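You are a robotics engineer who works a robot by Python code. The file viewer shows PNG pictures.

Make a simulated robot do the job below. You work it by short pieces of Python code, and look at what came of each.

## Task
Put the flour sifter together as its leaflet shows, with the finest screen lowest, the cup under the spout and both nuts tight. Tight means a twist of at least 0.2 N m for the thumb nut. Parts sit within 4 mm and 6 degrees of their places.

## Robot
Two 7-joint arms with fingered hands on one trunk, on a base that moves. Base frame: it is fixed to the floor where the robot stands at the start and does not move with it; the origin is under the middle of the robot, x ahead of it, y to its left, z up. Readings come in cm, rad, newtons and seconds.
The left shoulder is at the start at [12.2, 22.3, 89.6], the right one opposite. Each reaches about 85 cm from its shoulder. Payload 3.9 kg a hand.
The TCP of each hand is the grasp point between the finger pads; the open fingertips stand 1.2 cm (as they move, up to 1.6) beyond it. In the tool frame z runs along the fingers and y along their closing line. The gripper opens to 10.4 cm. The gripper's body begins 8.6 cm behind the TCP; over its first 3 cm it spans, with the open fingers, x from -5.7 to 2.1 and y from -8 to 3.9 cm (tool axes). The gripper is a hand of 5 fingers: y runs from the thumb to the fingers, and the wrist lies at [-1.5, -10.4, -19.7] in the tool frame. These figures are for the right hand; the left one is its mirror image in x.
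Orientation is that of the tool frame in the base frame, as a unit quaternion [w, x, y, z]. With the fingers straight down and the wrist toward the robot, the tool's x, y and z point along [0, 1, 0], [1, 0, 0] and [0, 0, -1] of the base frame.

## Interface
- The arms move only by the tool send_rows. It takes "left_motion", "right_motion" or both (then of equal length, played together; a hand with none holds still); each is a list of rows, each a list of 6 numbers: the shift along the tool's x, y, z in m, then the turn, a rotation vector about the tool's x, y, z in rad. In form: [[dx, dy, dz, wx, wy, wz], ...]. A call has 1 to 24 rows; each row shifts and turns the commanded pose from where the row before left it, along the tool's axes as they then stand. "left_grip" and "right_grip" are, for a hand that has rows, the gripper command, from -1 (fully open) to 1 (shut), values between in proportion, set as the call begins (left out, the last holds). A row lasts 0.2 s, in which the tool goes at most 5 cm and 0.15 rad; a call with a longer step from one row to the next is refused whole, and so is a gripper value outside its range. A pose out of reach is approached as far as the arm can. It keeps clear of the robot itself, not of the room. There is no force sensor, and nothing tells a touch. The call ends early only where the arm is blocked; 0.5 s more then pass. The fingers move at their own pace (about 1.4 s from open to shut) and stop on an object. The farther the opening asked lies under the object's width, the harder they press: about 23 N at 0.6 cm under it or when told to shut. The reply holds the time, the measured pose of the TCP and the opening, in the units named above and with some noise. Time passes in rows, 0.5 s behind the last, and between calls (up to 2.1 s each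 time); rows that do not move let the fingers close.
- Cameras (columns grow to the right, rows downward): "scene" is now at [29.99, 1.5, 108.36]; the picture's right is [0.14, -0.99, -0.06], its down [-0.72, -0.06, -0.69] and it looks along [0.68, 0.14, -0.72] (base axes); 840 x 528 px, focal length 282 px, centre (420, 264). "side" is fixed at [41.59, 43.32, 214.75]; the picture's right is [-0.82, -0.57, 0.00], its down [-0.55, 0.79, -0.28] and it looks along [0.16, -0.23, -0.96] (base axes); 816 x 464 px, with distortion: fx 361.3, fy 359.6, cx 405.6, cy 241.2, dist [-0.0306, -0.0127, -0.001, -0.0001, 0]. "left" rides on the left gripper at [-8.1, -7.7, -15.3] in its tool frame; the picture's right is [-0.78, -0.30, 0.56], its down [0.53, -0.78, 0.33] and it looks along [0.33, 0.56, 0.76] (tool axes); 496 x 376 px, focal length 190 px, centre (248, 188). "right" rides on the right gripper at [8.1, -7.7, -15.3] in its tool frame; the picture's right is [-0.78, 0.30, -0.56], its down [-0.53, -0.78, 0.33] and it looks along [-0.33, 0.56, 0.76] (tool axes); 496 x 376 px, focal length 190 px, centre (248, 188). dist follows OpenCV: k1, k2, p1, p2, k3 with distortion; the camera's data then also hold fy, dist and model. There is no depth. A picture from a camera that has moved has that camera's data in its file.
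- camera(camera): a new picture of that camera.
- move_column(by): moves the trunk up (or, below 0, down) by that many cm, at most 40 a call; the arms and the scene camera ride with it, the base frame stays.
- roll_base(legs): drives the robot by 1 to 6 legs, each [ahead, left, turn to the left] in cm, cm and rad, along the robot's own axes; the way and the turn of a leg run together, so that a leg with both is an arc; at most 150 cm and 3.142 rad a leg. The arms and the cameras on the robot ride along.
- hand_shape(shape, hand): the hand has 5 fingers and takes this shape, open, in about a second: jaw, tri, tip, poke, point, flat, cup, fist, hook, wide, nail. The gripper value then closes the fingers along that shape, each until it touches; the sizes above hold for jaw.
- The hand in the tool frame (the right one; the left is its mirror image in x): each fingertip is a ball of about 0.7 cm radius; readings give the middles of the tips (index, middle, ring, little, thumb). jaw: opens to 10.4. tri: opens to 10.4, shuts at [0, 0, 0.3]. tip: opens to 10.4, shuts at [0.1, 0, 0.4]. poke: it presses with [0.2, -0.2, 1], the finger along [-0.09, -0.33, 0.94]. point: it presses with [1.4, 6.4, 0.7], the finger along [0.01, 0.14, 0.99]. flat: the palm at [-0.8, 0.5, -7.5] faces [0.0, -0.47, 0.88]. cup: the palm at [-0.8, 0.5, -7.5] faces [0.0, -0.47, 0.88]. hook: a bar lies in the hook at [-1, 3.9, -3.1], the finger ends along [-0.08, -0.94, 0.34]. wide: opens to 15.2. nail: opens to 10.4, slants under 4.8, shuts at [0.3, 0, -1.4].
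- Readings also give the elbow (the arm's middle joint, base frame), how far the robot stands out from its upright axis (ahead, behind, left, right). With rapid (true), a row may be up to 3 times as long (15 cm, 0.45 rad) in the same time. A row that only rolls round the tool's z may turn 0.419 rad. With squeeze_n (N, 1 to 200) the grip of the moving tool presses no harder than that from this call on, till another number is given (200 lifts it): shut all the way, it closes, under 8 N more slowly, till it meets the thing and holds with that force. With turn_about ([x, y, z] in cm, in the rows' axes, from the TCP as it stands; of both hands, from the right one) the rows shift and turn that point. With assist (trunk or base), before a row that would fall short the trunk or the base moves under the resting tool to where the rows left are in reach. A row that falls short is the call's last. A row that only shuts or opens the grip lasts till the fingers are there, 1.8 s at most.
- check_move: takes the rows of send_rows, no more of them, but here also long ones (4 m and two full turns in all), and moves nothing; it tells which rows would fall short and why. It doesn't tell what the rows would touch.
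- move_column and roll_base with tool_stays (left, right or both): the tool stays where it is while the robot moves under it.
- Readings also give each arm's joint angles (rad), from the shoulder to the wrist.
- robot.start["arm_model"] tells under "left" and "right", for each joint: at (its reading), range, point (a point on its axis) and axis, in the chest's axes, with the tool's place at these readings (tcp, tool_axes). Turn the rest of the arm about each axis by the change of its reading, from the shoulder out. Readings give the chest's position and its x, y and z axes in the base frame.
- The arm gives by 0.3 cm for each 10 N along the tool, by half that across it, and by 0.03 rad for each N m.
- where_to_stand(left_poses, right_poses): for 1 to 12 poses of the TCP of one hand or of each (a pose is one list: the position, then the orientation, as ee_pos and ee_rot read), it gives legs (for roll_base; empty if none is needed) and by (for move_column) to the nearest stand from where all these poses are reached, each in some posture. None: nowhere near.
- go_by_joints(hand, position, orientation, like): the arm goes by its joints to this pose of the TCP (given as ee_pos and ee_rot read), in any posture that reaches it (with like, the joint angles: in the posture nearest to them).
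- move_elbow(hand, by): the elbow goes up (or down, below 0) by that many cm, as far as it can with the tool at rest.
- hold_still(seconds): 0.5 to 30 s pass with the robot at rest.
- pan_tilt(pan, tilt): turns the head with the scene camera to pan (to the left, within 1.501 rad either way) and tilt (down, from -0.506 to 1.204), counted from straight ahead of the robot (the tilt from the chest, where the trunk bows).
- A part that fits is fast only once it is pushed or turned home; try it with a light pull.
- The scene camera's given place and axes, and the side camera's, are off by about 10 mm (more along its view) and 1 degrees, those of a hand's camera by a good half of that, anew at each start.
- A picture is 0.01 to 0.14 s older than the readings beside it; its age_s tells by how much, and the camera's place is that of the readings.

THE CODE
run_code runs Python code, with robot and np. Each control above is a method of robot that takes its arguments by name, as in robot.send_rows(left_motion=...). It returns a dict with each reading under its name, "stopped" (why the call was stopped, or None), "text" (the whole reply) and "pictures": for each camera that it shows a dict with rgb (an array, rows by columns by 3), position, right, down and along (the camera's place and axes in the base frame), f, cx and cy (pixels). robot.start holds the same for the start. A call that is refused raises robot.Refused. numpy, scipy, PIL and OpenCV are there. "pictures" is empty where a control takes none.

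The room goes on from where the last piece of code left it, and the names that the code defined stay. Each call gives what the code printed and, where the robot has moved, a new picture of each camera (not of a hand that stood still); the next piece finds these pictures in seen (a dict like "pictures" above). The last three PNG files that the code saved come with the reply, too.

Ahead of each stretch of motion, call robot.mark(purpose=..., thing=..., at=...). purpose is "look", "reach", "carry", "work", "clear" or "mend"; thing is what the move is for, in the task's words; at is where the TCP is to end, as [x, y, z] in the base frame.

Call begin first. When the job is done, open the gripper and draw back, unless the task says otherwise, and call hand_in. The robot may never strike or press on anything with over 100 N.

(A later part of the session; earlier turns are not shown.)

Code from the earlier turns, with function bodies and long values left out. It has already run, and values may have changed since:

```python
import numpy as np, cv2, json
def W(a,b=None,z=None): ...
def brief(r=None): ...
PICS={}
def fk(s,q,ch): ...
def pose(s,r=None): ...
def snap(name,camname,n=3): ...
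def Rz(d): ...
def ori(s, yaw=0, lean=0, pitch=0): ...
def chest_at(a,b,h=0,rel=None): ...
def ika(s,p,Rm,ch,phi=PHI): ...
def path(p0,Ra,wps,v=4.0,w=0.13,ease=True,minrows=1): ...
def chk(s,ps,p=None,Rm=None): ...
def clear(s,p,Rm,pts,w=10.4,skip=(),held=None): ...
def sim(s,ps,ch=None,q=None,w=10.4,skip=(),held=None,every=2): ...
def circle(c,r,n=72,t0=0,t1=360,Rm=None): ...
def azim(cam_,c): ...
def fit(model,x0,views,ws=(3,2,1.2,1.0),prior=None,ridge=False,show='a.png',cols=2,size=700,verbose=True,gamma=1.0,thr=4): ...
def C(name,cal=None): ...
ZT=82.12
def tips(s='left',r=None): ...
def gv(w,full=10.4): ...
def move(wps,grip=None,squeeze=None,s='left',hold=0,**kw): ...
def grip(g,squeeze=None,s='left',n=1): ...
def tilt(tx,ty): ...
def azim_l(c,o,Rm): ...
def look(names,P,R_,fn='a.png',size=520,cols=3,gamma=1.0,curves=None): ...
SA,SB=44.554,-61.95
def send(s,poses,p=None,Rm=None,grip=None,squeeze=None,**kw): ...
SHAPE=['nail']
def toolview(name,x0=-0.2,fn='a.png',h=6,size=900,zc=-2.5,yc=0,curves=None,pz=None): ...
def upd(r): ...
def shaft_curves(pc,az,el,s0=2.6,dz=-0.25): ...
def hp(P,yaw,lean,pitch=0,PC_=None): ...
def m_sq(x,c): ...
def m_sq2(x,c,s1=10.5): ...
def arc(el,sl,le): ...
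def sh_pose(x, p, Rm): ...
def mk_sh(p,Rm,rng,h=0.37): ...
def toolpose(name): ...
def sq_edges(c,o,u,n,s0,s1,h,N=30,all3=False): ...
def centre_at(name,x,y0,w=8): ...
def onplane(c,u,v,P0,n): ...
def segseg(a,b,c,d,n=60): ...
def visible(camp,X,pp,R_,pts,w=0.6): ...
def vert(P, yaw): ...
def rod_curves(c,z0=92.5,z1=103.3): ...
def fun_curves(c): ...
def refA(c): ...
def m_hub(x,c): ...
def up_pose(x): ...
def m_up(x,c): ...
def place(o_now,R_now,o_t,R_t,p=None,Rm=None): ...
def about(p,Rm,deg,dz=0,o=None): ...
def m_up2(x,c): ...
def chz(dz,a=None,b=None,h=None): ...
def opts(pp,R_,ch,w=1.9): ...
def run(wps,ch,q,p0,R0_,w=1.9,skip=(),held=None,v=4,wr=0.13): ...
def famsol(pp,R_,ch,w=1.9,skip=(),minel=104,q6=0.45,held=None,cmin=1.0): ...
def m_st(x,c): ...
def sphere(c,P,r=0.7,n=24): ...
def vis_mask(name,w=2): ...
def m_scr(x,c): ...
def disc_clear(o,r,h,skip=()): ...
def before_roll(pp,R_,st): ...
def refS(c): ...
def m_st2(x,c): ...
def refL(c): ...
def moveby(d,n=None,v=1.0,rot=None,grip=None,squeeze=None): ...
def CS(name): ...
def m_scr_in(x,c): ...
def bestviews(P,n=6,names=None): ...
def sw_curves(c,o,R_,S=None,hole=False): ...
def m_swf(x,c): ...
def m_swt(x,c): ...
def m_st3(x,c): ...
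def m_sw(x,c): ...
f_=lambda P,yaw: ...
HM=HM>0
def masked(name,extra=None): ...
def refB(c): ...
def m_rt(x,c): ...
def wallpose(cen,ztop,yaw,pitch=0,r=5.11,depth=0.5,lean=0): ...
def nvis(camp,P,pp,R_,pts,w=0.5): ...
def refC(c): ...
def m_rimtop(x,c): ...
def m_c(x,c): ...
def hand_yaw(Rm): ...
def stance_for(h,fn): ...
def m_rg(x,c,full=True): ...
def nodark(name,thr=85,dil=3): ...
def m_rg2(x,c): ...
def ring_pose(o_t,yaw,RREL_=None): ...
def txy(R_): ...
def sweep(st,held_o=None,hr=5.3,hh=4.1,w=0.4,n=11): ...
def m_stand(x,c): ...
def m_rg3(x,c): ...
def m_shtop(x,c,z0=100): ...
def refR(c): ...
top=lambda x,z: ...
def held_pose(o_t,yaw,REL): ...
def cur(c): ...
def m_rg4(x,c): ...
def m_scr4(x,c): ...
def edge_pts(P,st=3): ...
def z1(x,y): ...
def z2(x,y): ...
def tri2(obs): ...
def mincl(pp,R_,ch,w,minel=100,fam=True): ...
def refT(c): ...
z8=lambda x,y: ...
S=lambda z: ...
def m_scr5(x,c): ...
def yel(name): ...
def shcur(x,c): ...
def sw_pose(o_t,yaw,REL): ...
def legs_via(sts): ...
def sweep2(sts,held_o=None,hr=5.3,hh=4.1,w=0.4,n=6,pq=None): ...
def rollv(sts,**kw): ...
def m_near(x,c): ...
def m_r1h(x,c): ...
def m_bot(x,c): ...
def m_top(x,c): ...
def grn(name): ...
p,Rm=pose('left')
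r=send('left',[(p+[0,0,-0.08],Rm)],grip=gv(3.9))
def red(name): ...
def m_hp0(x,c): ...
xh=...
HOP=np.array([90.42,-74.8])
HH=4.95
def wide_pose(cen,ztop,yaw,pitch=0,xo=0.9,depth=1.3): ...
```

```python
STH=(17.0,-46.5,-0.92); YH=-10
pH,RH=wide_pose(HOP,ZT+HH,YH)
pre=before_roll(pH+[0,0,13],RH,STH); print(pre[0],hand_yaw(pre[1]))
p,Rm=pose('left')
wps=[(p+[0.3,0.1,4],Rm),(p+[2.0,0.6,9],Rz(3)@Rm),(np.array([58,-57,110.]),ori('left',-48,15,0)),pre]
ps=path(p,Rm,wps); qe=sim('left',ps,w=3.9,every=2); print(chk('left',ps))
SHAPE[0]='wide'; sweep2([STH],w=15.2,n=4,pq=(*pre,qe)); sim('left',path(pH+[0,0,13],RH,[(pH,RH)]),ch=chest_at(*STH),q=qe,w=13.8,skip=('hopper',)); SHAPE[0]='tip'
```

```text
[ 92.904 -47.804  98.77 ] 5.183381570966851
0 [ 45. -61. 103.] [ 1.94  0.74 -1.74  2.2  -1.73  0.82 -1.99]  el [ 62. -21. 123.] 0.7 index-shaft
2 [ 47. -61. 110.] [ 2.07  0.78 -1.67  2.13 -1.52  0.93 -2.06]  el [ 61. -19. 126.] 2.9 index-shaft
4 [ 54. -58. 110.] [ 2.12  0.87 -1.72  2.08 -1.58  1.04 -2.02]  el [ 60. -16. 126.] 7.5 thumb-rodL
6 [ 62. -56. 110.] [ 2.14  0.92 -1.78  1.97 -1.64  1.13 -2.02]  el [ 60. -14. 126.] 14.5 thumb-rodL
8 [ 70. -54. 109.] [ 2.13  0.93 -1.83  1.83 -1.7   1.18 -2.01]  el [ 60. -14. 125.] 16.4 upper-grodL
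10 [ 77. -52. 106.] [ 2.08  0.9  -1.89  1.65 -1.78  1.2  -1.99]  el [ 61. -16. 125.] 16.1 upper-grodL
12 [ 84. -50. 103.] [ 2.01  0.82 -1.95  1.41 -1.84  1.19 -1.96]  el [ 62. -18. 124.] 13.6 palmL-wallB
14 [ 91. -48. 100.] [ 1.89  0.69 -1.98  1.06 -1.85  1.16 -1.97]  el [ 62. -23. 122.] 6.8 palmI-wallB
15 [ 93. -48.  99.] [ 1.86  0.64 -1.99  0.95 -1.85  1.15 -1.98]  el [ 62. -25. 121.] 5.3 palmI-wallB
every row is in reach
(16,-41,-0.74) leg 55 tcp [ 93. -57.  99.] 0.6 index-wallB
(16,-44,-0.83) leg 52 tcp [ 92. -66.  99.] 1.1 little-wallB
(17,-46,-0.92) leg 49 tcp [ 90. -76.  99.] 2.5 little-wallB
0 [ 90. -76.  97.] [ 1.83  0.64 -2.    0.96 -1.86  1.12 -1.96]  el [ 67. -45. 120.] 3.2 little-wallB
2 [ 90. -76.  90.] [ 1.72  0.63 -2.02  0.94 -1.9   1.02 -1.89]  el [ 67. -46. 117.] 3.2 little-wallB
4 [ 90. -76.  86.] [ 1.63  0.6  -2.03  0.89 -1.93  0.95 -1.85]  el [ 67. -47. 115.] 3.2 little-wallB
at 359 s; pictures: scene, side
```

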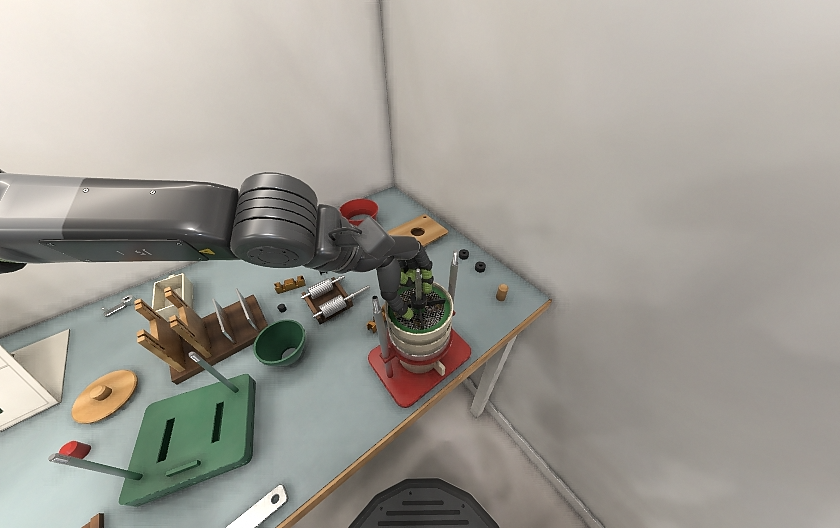

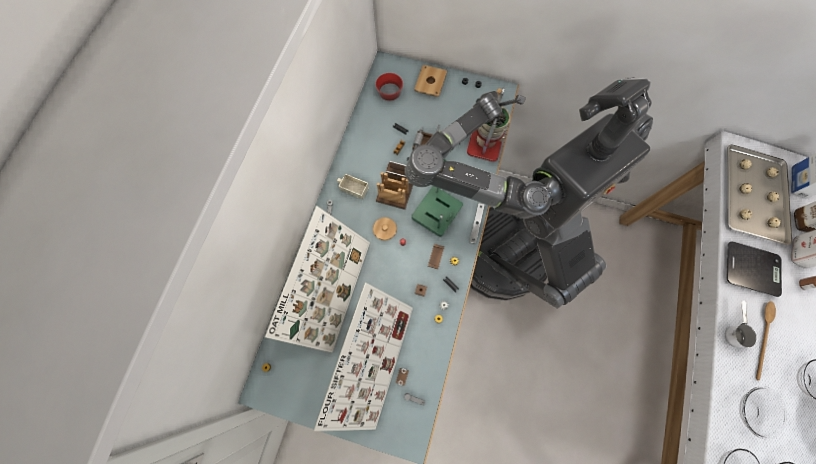

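```python
pre=before_roll(pH+[-11,4,16],RH,STH)
p,Rm=pose('left')
wps=[(p+[0.3,0.1,4],Rm),(p+[2.0,0.6,9],Rz(3)@Rm),(np.array([57,-57,110.]),ori('left',-45,14,0)),pre]
ps=path(p,Rm,wps); r=send('left',ps[:3]); print(r['stopped'])
robot.mark(purpose='reach',thing='hopper',at=W(*pH).tolist())
r=send('left',ps[3:]); print(r['stopped'])
r=upd(robot.hand_shape(shape='wide',hand='left')); SHAPE[0]='wide'; print(r['left_width'],r['left_fingertips'])
snap('s132','scene',5)
xb2=fit(m_sw,[44.42,-61.8,99.05,0,0,-28],[CS('s132')],ws=(2,1.2,1),prior=[.1,.1,0.3,2,2,5],show='a.png',gamma=0.7)
sweep2([STH],w=15.2,n=4)
```

```text
None
None
14.91 [[-0.62, 8.15, -1.39], [1.17, 7.74, -1.07], [2.63, 7.31, -1.05], [4.6, 7.05, -2.89], [0.09, -8.23, -1.27]]
fit [ 44.472 -61.797  99.043   0.772   2.05  -29.013] +- [0.056 0.043 0.096 0.631 1.151 0.216] res ['0.27/101']
(16,-41,-0.74) leg 55 tcp [ 81. -55. 102.] 12.1 little-wallB
(16,-44,-0.83) leg 52 tcp [ 81. -64. 102.] 12.4 little-wallB
(17,-46,-0.92) leg 49 tcp [ 79. -72. 102.] 13.1 index-hopper
at 365 s; pictures: scene, left, side, a.png
```

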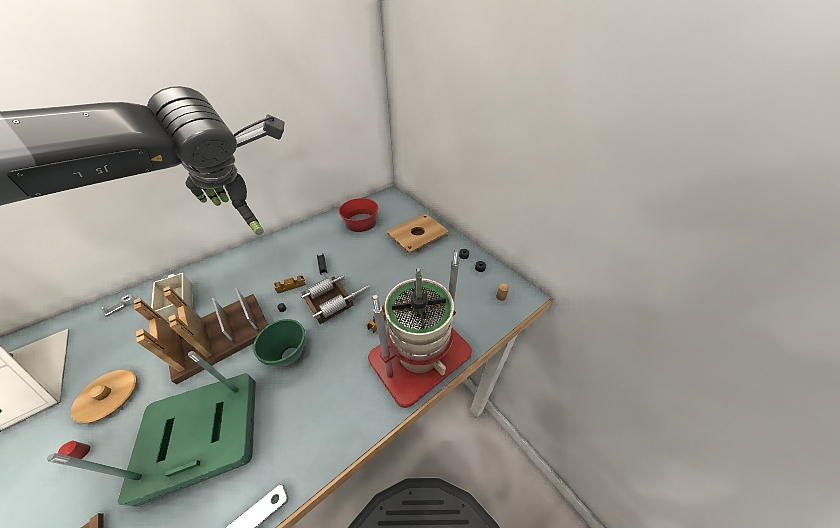

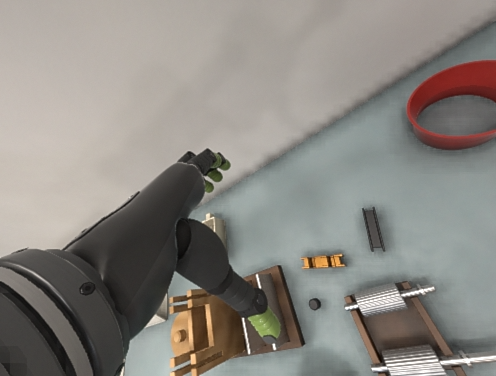

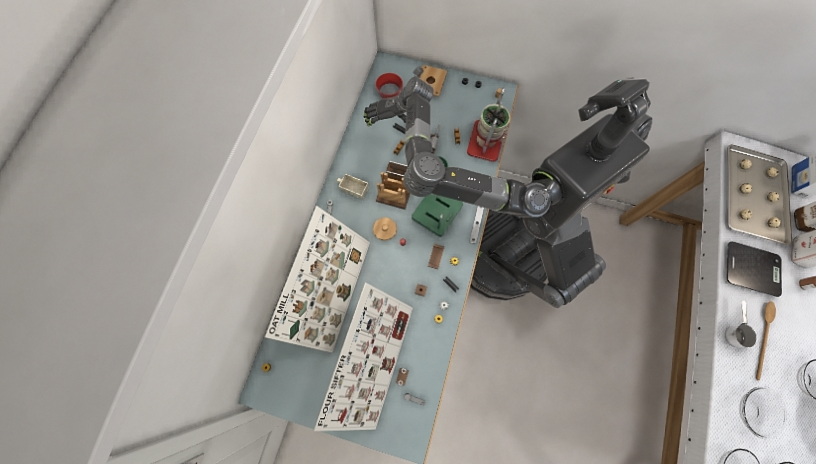

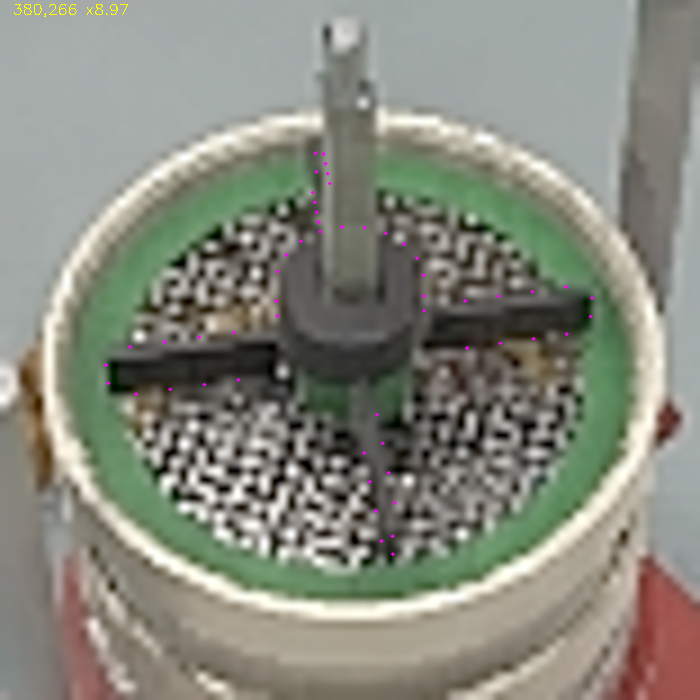

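```python
r=rollv([STH]); print(r['stopped']); brief()
snap('s133','scene',5); snap('l133','left',4)
def m_hp(x,c):
    o=x[:3]; R_=tilt(x[3],x[4]); az=azim_l(c,o,R_); z=R_[:,2]   # o: bottom centre
    return [circle(o+HH*z,5.97,60,az+85,az+275,R_),circle(o,4.82,40,az-60,az+60,R_),circle(o,4.5,20,az+150,az+210,R_),circle(o+HH*z,5.68,20,az-25,az+25,R_)]
def redc(name):
    c=CS(name) if PICS[name]['cam']=='scene' else C(name); f=c['rgb'].astype(np.float32); y=np.clip((f[...,0]-f[...,1])/(f.sum(2)+60)*700+30,0,255); c['rgb']=np.dstack([y,y,y]).astype(np.uint8); return c
xh=fit(m_hp0,[90.42,-74.8,4.95,6.0,4.82,4.5,0.3],[redc('s133'),redc('l133'),redc('s111'),redc('s93')],ws=(3,2,1.2,1),prior=[1,1,1,1,.3,.3,.1],show='a.png',cols=4,size=450)
```

```text
None
t 366.4 robot a,b [ 17.15  -47.054] h -0.602 trunk [-27.1, 12.0] out [65.1, 38.4, 53.1, 40.2] head [-0.002, 0.749]
  left T [ 79.177 -71.81  101.71 ] w 15.21 wide q [2.063, 0.834, -2.028, 1.587, -1.934, 1.382, -1.625] elbowT [ 67.929 -38.541 124.89 ]
  right T [ -8.796 -61.443  34.5  ] w 10.37 jaw q [-0.23, 0.365, -0.625, 0.735, 0.436, -0.475, 0.553] elbowT [-11.723 -63.147  85.29 ]
fit [ 90.358 -74.783   4.916   5.693   4.625   4.654   0.053] +- [0.018 0.009 0.018 0.013 0.016 0.022 0.035] res ['0.09/135', '0.15/121', '0.10/140', '0.09/140']
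at 366 s; pictures: scene, right, left, side, a.png
```

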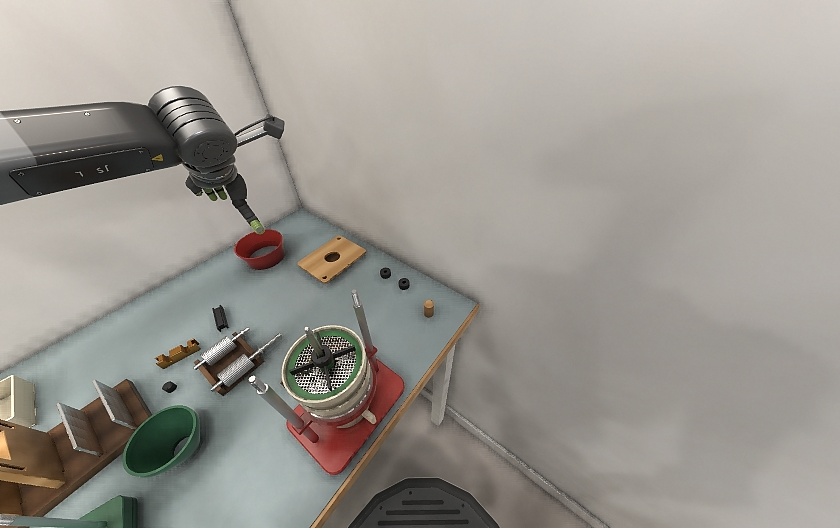

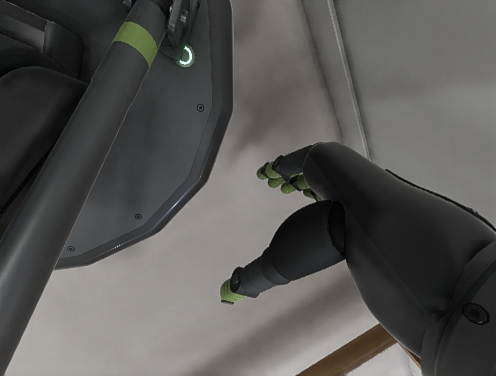

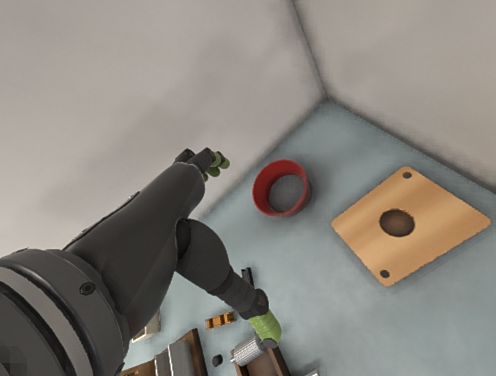

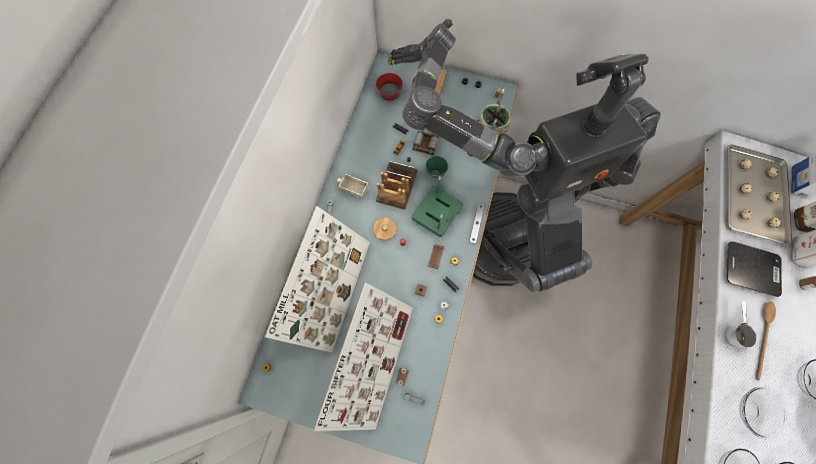

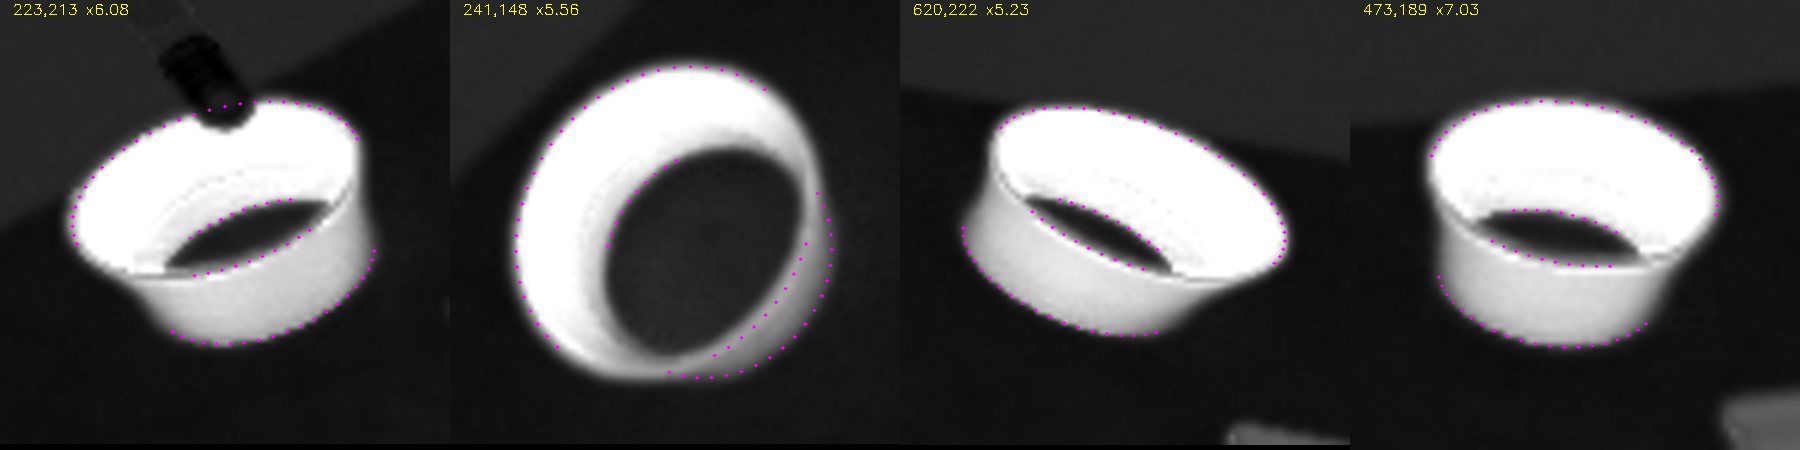

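```python
HOP=np.array([90.38,-74.79]); HH=4.92
pH,RH=wide_pose(HOP,ZT+HH,YH,depth=1.25); pH=pH+0.25*RH[:,1]
p,Rm=pose('left'); ps=path(p,Rm,[(pH+[-1.5,0.5,8],RH),(pH+[0,0,2.2],RH)],v=3.5); sim('left',ps+[(pH,RH)],w=15.2,skip=('hopper',),every=3); print(chk('left',ps+[(pH,RH)]))
r=send('left',ps); print(r['stopped']); brief()
snap('s134','scene',4); snap('l134','left',4); t=tips(); print(t.round(2),np.linalg.norm(t[:,:2]-HOP,axis=1).round(2))
def m_hp(x,c,k=0):
    o=x[:3]; R_=tilt(x[3],x[4]); az=azim_l(c,o,R_); z=R_[:,2]   # o: bottom centre
    return [circle(o+HH*z,5.88-k,60,az+85,az+275,R_),circle(o,4.82-k,40,az-60,az+60,R_),circle(o,4.5+k,20,az+150,az+210,R_)]
nodark('l134',35,3); PICS['l134']['mask']|=HM
xl=fit(m_hp,[*HOP,ZT,0,0],[C('l134')],ws=(3,2,1.2,1),prior=[1,1,.5,.3,.3],show='a.png',gamma=0.8); print(np.linalg.norm(t[:,:2]-xl[:2],axis=1).round(2))
```

```text
0 [ 81. -72. 101.] [ 2.03  0.81 -2.03  1.49 -1.93  1.34 -1.67]  el [ 68. -39. 124.] 11.7 little-wallB
3 [ 88. -75.  95.] [ 1.84  0.69 -2.03  1.11 -1.91  1.12 -1.84]  el [ 68. -44. 120.] 4.5 little-wallB
6 [ 90. -76.  88.] [ 1.68  0.61 -2.04  0.91 -1.91  0.98 -1.87]  el [ 67. -47. 116.] 2.3 little-wallB
7 [ 90. -76.  86.] [ 1.64  0.6  -2.04  0.88 -1.92  0.94 -1.85]  el [ 67. -47. 115.] 2.3 little-wallB
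every row is in reach
None
t 368.2 robot a,b [ 17.15  -47.054] h -0.602 trunk [-27.1, 12.0] out [74.9, 38.4, 50.7, 40.2] head [-0.002, 0.749]
  left T [ 90.444 -75.577  88.14 ] w 15.21 wide q [1.682, 0.635, -2.016, 0.941, -1.93, 0.993, -1.857] elbowT [ 67.154 -46.324 116.14 ]
  right T [ -8.796 -61.443  34.51 ] w 10.37 jaw q [-0.23, 0.365, -0.625, 0.735, 0.436, -0.475, 0.553] elbowT [-11.723 -63.147  85.29 ]
[[ 98.44 -77.62  89.54]
 [ 98.81 -75.94  89.51]
 [ 99.22 -74.37  89.89]
 [ 98.87 -72.4   91.92]
 [ 82.16 -74.12  89.65]] [8.54 8.51 8.85 8.82 8.25]
fit [ 90.254 -74.606  82.068   0.008  -0.009] +- [0.018 0.015 0.045 0.293 0.293] res ['0.24/43']
[8.72 8.66 8.97 8.9  8.11]
at 368 s; pictures: scene, left, side, a.png
```

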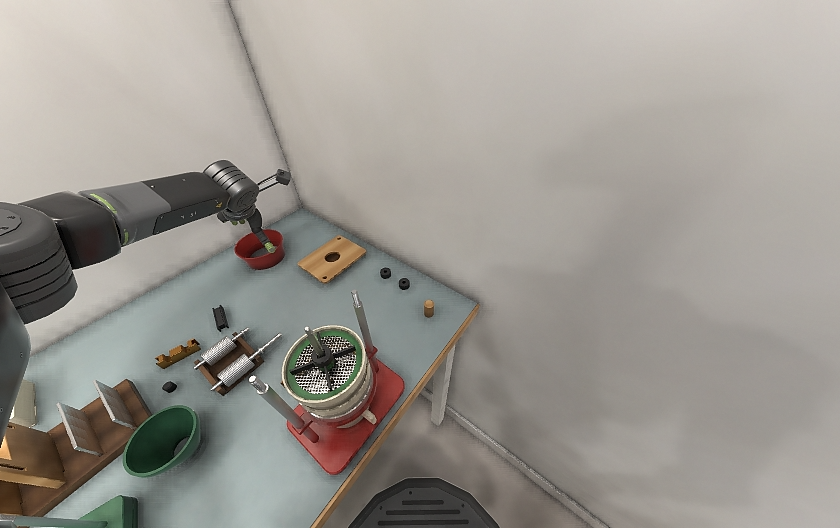

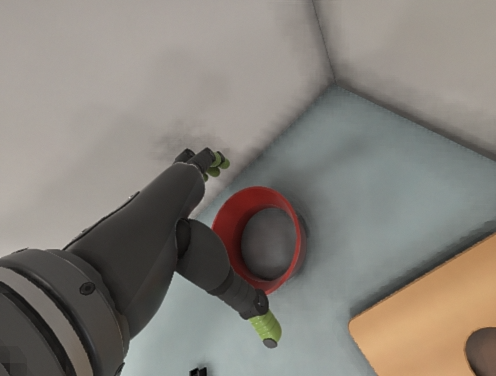

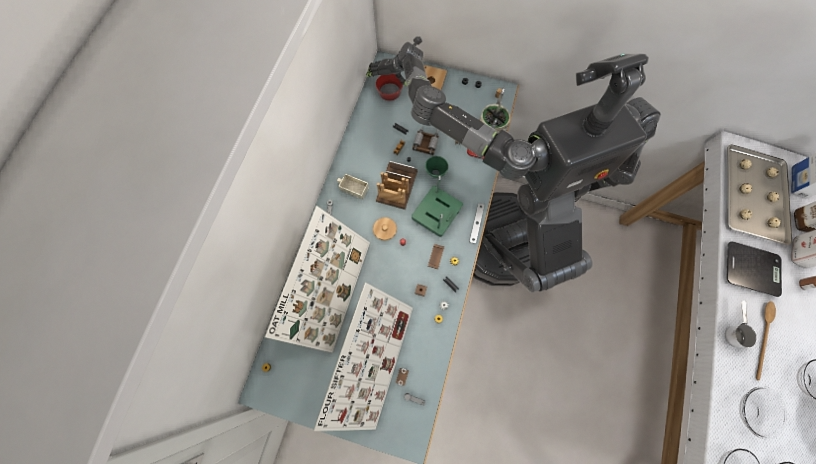

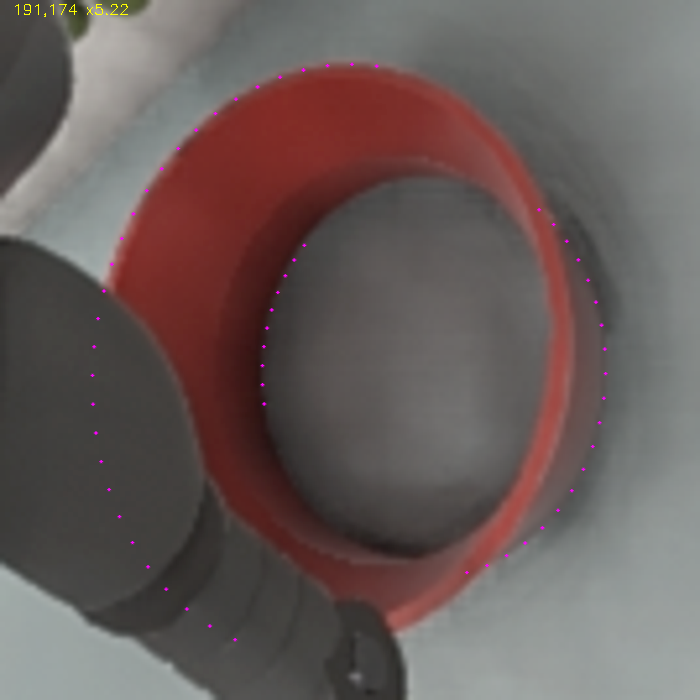

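```python
p,Rm=pose('left'); d=-0.22*Rm[:,1]; d[2]=0
r=send('left',[(p+d+[0,0,z],Rm) for z in (-0.9,-1.8,-2.35)],grip=gv(13.3,15.2)); print(r['stopped'],r['left_width']); t=tips(); print(t.round(2),np.linalg.norm(t[:,:2]-HOP,axis=1).round(2))
r=grip(1,squeeze=8); 
p,Rm=pose('left'); r=send('left',[(p,Rm),(p,Rm)]); t=tips(); print(r['left_width'],t.round(2),np.linalg.norm(t[:,:2]-HOP,axis=1).round(2))
snap('l135','left',4); snap('s135','scene',4)
look(['l135',CS('s135')],[90.4,-74.8,86],8,size=700,gamma=0.8)
```

```text
None 13.62
[[ 97.45 -77.49  86.6 ]
 [ 97.74 -75.85  86.3 ]
 [ 98.2  -74.25  86.74]
 [ 97.92 -72.55  88.88]
 [ 82.92 -74.3   86.57]] [7.57 7.44 7.84 7.87 7.47]
width 11.18 [[-0.6, 6.25, 0.06], [1.13, 5.38, 0.42], [2.79, 5.31, -0.03], [4.32, 5.37, -1.73], [-0.03, -7.01, -0.35]]
10.71 [[ 96.12 -77.16  85.8 ]
 [ 95.73 -75.36  85.54]
 [ 95.88 -73.66  85.92]
 [ 95.92 -72.23  87.49]
 [ 83.63 -74.5   86.16]] [6.21 5.38 5.61 6.1  6.75]
at 372 s; pictures: scene, left, side, a.png
```

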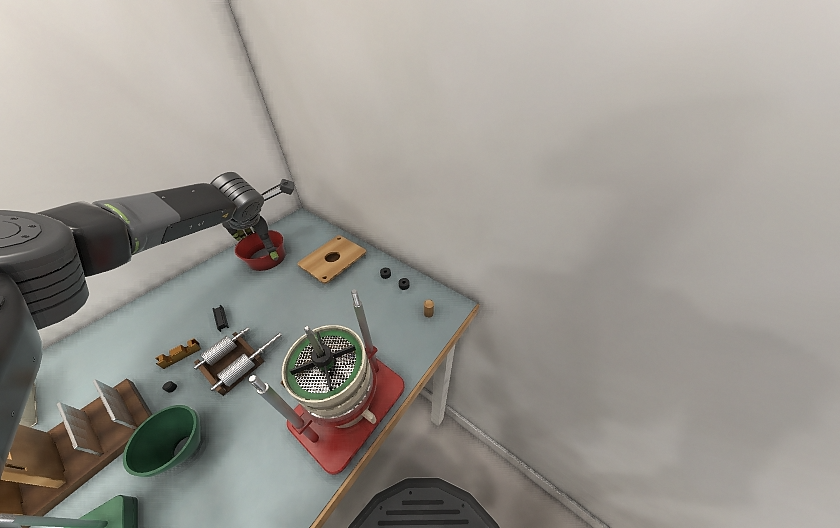

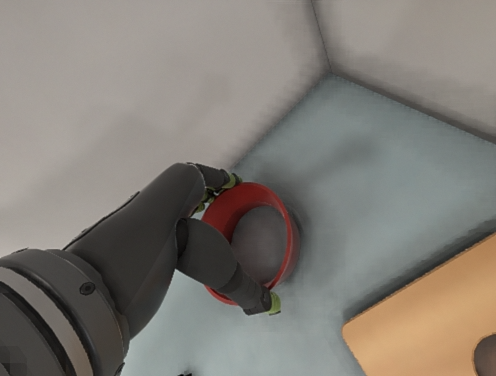

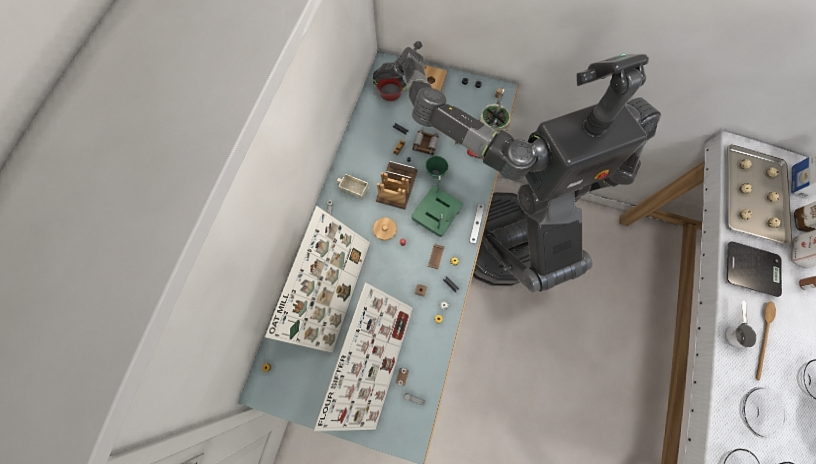

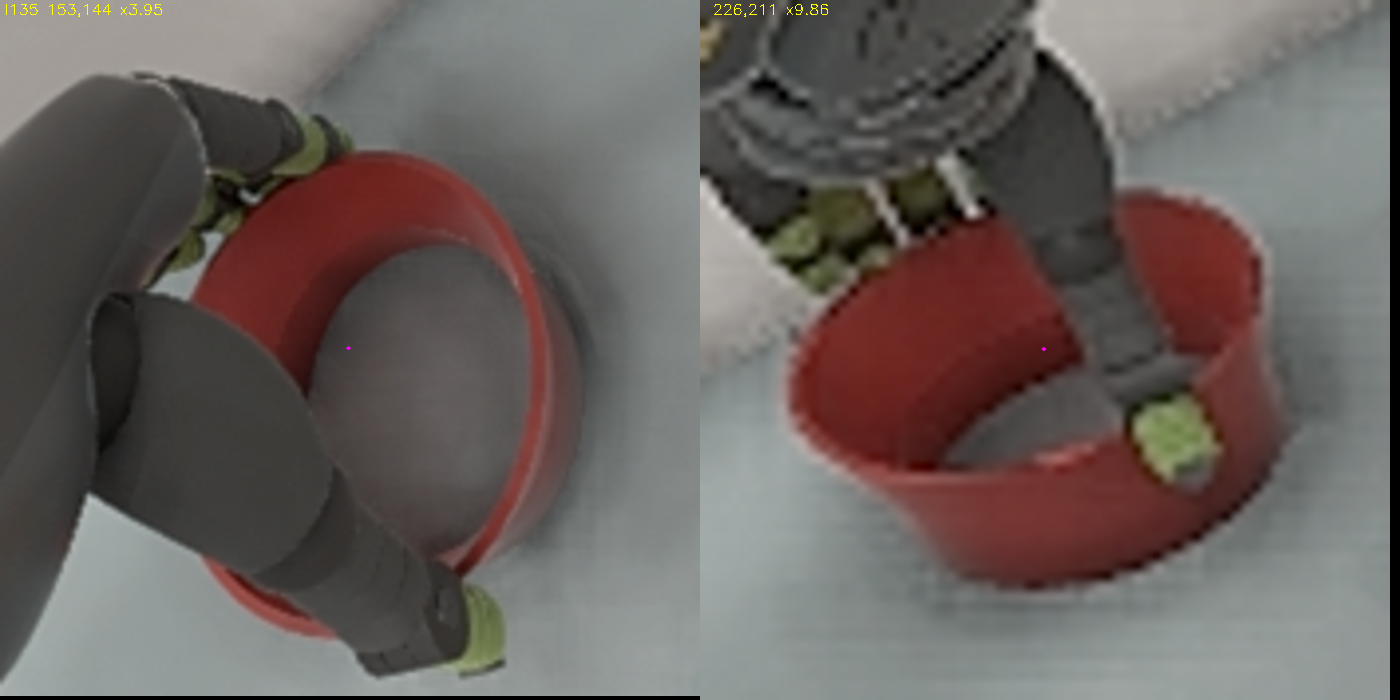

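```python
import inspect, time
brief()
```

```text
t 371.5 robot a,b [ 17.15  -47.054] h -0.602 trunk [-27.1, 12.0] out [73.3, 38.4, 48.3, 40.2] head [-0.002, 0.749]
  left T [ 90.235 -75.539  85.94 ] w 10.71 wide q [1.642, 0.623, -2.021, 0.923, -1.95, 0.956, -1.831] elbowT [ 67.018 -46.416 115.32 ]
  right T [ -8.811 -61.428  34.5  ] w 10.37 jaw q [-0.23, 0.365, -0.627, 0.735, 0.438, -0.475, 0.553] elbowT [-11.723 -63.147  85.29 ]
at 372 s; pictures: none, as the robot has not moved
```

```python
import dis
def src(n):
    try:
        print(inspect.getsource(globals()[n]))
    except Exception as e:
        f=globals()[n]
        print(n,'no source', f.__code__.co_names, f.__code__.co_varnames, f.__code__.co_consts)
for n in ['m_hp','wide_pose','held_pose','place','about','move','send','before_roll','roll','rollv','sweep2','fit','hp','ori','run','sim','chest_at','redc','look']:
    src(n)
```

```text
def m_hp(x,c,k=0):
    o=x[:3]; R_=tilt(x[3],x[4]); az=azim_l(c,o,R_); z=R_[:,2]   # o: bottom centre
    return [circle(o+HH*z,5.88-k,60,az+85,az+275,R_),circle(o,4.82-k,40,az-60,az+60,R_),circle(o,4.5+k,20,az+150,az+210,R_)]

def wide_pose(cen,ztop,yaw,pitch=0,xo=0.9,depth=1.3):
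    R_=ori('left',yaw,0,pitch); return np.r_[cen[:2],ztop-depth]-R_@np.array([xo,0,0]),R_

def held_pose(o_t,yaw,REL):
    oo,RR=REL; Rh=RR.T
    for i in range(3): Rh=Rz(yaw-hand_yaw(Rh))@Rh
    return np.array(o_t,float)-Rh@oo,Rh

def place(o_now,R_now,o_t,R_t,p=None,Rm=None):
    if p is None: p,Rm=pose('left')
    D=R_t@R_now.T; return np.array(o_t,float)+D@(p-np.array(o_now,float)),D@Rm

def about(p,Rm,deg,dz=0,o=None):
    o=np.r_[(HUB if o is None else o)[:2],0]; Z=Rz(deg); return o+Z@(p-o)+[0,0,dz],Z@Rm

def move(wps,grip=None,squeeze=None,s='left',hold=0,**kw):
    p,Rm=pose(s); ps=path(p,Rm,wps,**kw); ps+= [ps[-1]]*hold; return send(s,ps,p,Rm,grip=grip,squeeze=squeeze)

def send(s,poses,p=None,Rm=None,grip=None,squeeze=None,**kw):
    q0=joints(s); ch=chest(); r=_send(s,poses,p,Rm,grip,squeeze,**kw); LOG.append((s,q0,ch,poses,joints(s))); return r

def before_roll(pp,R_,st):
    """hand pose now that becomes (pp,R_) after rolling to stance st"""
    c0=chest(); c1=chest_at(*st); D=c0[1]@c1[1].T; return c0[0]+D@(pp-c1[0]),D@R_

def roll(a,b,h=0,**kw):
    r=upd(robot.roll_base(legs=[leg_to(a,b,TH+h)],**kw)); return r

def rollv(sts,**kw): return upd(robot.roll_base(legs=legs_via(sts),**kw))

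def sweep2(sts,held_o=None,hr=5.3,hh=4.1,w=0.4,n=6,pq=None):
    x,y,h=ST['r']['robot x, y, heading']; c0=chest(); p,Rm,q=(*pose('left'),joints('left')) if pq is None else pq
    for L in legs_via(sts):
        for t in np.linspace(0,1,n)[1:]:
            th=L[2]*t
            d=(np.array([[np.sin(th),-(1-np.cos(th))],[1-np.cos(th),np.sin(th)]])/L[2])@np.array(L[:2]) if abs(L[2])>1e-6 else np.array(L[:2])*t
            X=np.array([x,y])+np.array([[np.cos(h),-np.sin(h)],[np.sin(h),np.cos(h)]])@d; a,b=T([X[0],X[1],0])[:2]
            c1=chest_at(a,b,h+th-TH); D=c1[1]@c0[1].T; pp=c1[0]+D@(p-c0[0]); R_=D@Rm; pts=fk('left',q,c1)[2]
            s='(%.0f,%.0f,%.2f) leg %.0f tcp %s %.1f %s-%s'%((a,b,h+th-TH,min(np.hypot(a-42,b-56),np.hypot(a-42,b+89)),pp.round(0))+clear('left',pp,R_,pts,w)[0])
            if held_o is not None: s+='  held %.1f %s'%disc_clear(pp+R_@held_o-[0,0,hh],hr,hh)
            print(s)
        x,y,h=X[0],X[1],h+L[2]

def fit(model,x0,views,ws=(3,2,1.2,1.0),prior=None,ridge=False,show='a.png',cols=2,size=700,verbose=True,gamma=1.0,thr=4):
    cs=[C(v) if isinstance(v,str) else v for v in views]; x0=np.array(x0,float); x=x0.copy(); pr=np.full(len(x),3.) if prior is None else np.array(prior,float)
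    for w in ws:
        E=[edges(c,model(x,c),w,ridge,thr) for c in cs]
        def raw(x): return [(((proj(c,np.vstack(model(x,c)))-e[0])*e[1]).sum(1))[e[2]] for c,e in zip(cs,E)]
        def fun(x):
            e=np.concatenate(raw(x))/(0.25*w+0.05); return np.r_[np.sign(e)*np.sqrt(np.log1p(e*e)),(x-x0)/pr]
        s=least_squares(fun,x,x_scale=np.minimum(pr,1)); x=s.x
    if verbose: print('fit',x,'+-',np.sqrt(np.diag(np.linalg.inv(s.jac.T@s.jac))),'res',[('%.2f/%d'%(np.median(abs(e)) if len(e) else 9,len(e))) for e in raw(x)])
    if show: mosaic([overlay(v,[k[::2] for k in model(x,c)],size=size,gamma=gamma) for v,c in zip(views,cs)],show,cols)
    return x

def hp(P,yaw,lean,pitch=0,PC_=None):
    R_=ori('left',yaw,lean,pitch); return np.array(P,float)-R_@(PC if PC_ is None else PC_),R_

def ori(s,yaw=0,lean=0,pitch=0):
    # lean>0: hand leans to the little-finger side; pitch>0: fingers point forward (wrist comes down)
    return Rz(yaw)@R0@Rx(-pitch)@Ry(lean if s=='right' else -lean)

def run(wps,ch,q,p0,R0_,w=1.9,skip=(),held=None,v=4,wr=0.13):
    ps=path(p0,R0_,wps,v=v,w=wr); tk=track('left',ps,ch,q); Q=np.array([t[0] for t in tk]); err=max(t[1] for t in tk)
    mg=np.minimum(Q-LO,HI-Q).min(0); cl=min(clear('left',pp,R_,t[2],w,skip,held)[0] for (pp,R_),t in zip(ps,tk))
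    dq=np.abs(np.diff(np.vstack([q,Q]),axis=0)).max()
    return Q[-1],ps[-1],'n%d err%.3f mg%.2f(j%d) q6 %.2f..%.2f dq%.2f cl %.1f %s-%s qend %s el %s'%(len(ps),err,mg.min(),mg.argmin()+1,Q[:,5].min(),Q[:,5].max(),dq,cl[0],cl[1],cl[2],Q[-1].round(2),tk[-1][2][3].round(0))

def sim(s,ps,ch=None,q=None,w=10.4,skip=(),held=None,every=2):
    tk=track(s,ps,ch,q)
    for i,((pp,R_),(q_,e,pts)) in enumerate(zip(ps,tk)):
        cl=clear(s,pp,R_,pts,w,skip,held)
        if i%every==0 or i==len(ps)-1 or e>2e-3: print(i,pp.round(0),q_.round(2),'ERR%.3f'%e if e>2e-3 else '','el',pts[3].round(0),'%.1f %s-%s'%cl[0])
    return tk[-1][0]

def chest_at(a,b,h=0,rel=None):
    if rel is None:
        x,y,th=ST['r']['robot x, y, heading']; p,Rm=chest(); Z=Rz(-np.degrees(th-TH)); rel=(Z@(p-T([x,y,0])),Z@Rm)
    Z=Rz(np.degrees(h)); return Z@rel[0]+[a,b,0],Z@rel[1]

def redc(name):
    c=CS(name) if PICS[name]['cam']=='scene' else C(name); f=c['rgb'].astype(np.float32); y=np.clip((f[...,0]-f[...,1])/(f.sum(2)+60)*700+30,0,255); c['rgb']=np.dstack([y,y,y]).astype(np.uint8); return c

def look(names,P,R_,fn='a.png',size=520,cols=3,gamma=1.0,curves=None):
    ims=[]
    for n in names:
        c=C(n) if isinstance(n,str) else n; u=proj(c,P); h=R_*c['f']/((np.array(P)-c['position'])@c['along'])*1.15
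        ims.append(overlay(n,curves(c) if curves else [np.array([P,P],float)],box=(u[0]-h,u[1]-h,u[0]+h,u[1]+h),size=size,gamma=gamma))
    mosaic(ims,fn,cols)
at 372 s; pictures: none, as the robot has not moved
```

```python
from PIL import Image
print([k for k in PICS.keys()][-12:])
ims=[Image.fromarray(PICS[k]['rgb'].astype('uint8')) for k in ['l135','s135']]
ims[0].resize((992,752),Image.LANCZOS).save('a.png'); ims[1].resize((1680,1056),Image.LANCZOS).save('b.png')
print(pose('left')); print(tips())
```

```text
['l129', 's130', 'l130', 's131', 'l131', 's132', 's133', 'l133', 's134', 'l134', 'l135', 's135']
(array([ 90.235, -75.539,  85.94 ]), array([[ 0.173,  0.985,  0.004],
       [ 0.985, -0.173, -0.002],
       [-0.002,  0.004, -1.   ]]))
[[ 96.124 -77.162  85.796]
 [ 95.731 -75.357  85.54 ]
 [ 95.876 -73.656  85.917]
 [ 95.917 -72.229  87.493]
 [ 83.634 -74.502  86.163]]
at 372 s; pictures: a.png, b.png
```

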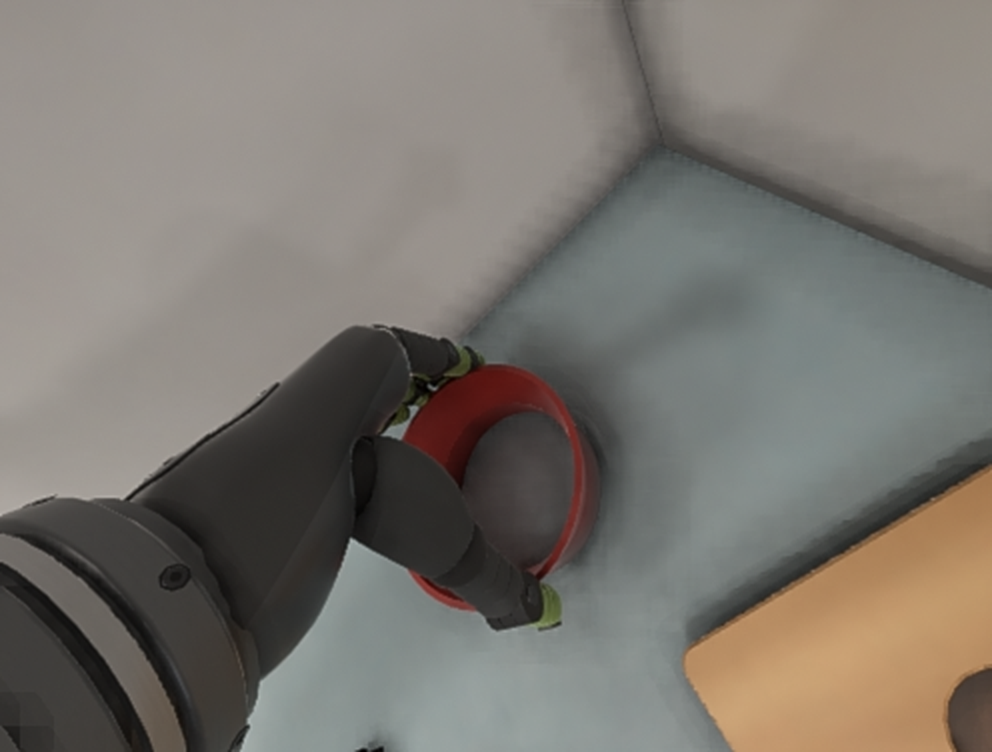

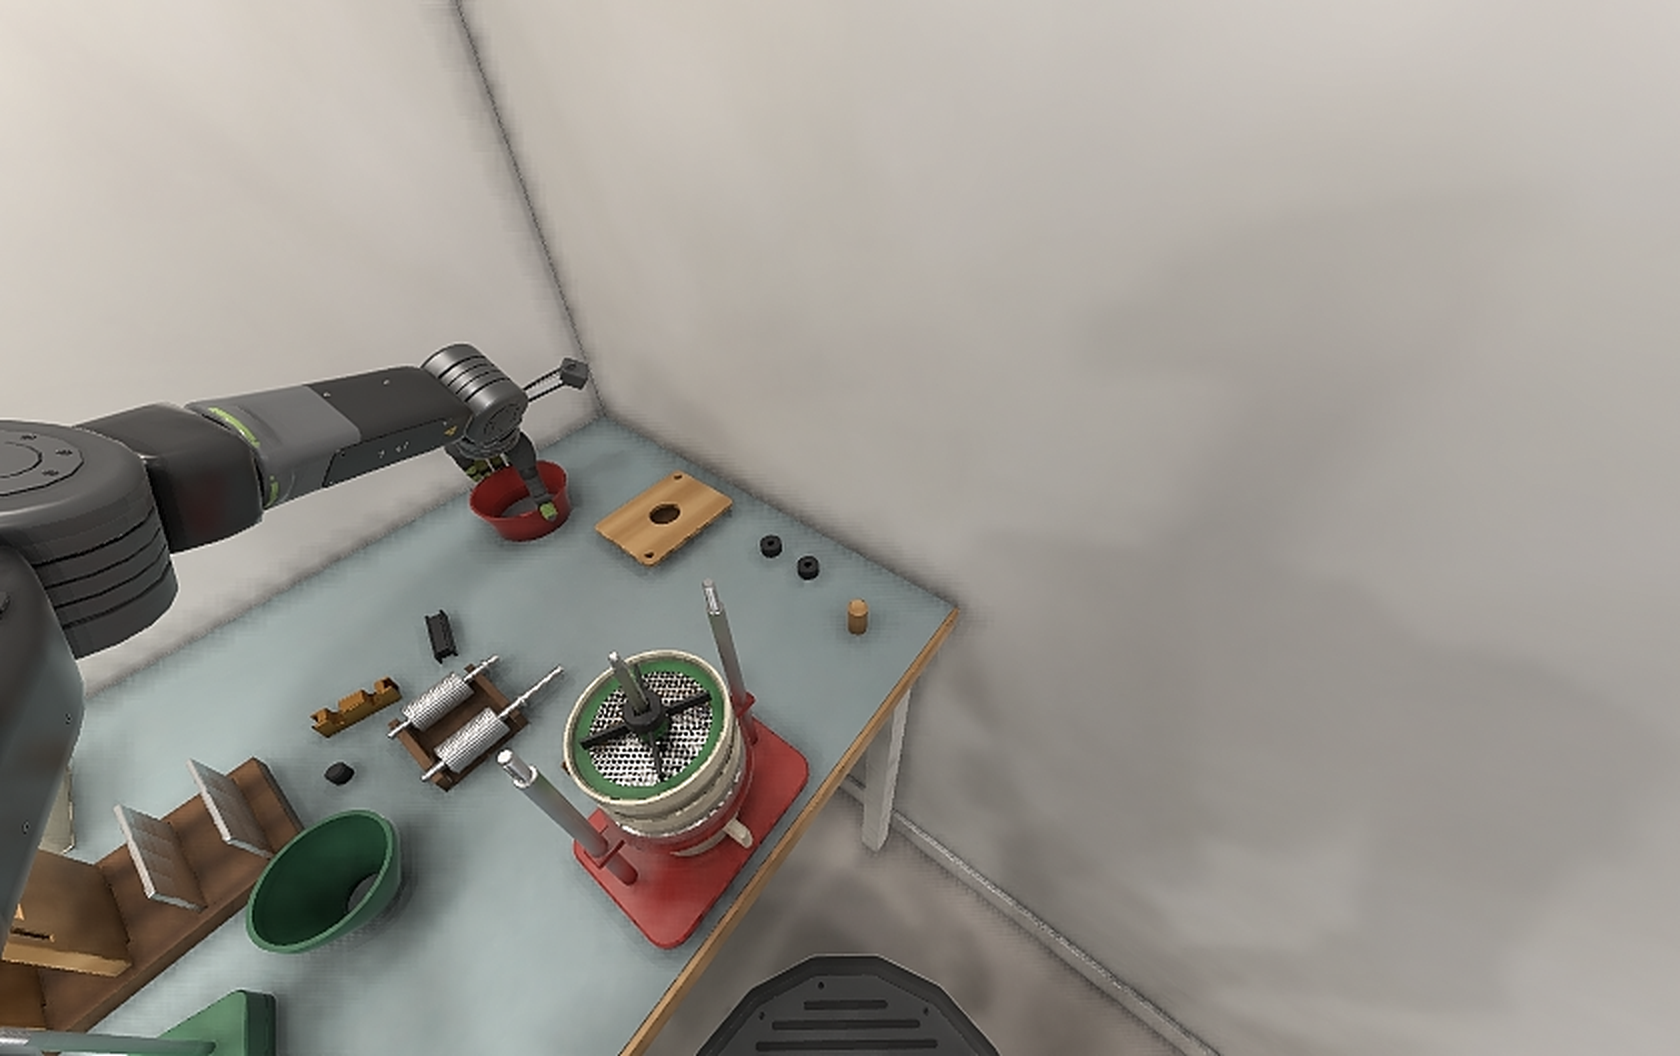

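```python
robot.mark(purpose='carry',thing='hopper',at=W(SA,SB,102.6).tolist())
p,Rm=pose('left')
r=move([(p+[0,0,3.0],Rm)],v=1.0)
brief(r)
snap('l136','left'); snap('s136','scene')
x=fit(lambda x,c:m_hp(x,c,0.2),[89.9,-74.8,85.1,0,0],[redc('l136'),redc('s136')],prior=[1,1,1,10,10])
p,Rm=pose('left'); print(p,tips())
```

```text
t 372.7 robot a,b [ 17.159 -47.058] h -0.602 trunk [-27.1, 12.0] out [73.2, 38.4, 48.3, 40.2] head [-0.002, 0.749]
  left T [ 90.381 -75.64   88.71 ] w 11.05 wide q [1.695, 0.639, -2.009, 0.951, -1.932, 1.007, -1.861] elbowT [ 67.363 -45.983 116.63 ]
  right T [ -8.796 -61.443  34.51 ] w 10.37 jaw q [-0.23, 0.365, -0.625, 0.735, 0.436, -0.475, 0.553] elbowT [-11.723 -63.147  85.29 ]
fit [ 89.707 -74.366  85.202   4.958   0.892] +- [0.009 0.012 0.011 0.272 0.156] res ['0.18/90', '0.30/107']
[ 90.381 -75.64   88.71 ] [[ 96.274 -77.294  88.518]
 [ 95.876 -75.457  88.3  ]
 [ 96.01  -73.765  88.762]
 [ 96.066 -72.335  90.263]
 [ 83.866 -74.406  88.95 ]]
at 373 s; pictures: scene, left, side, a.png
```

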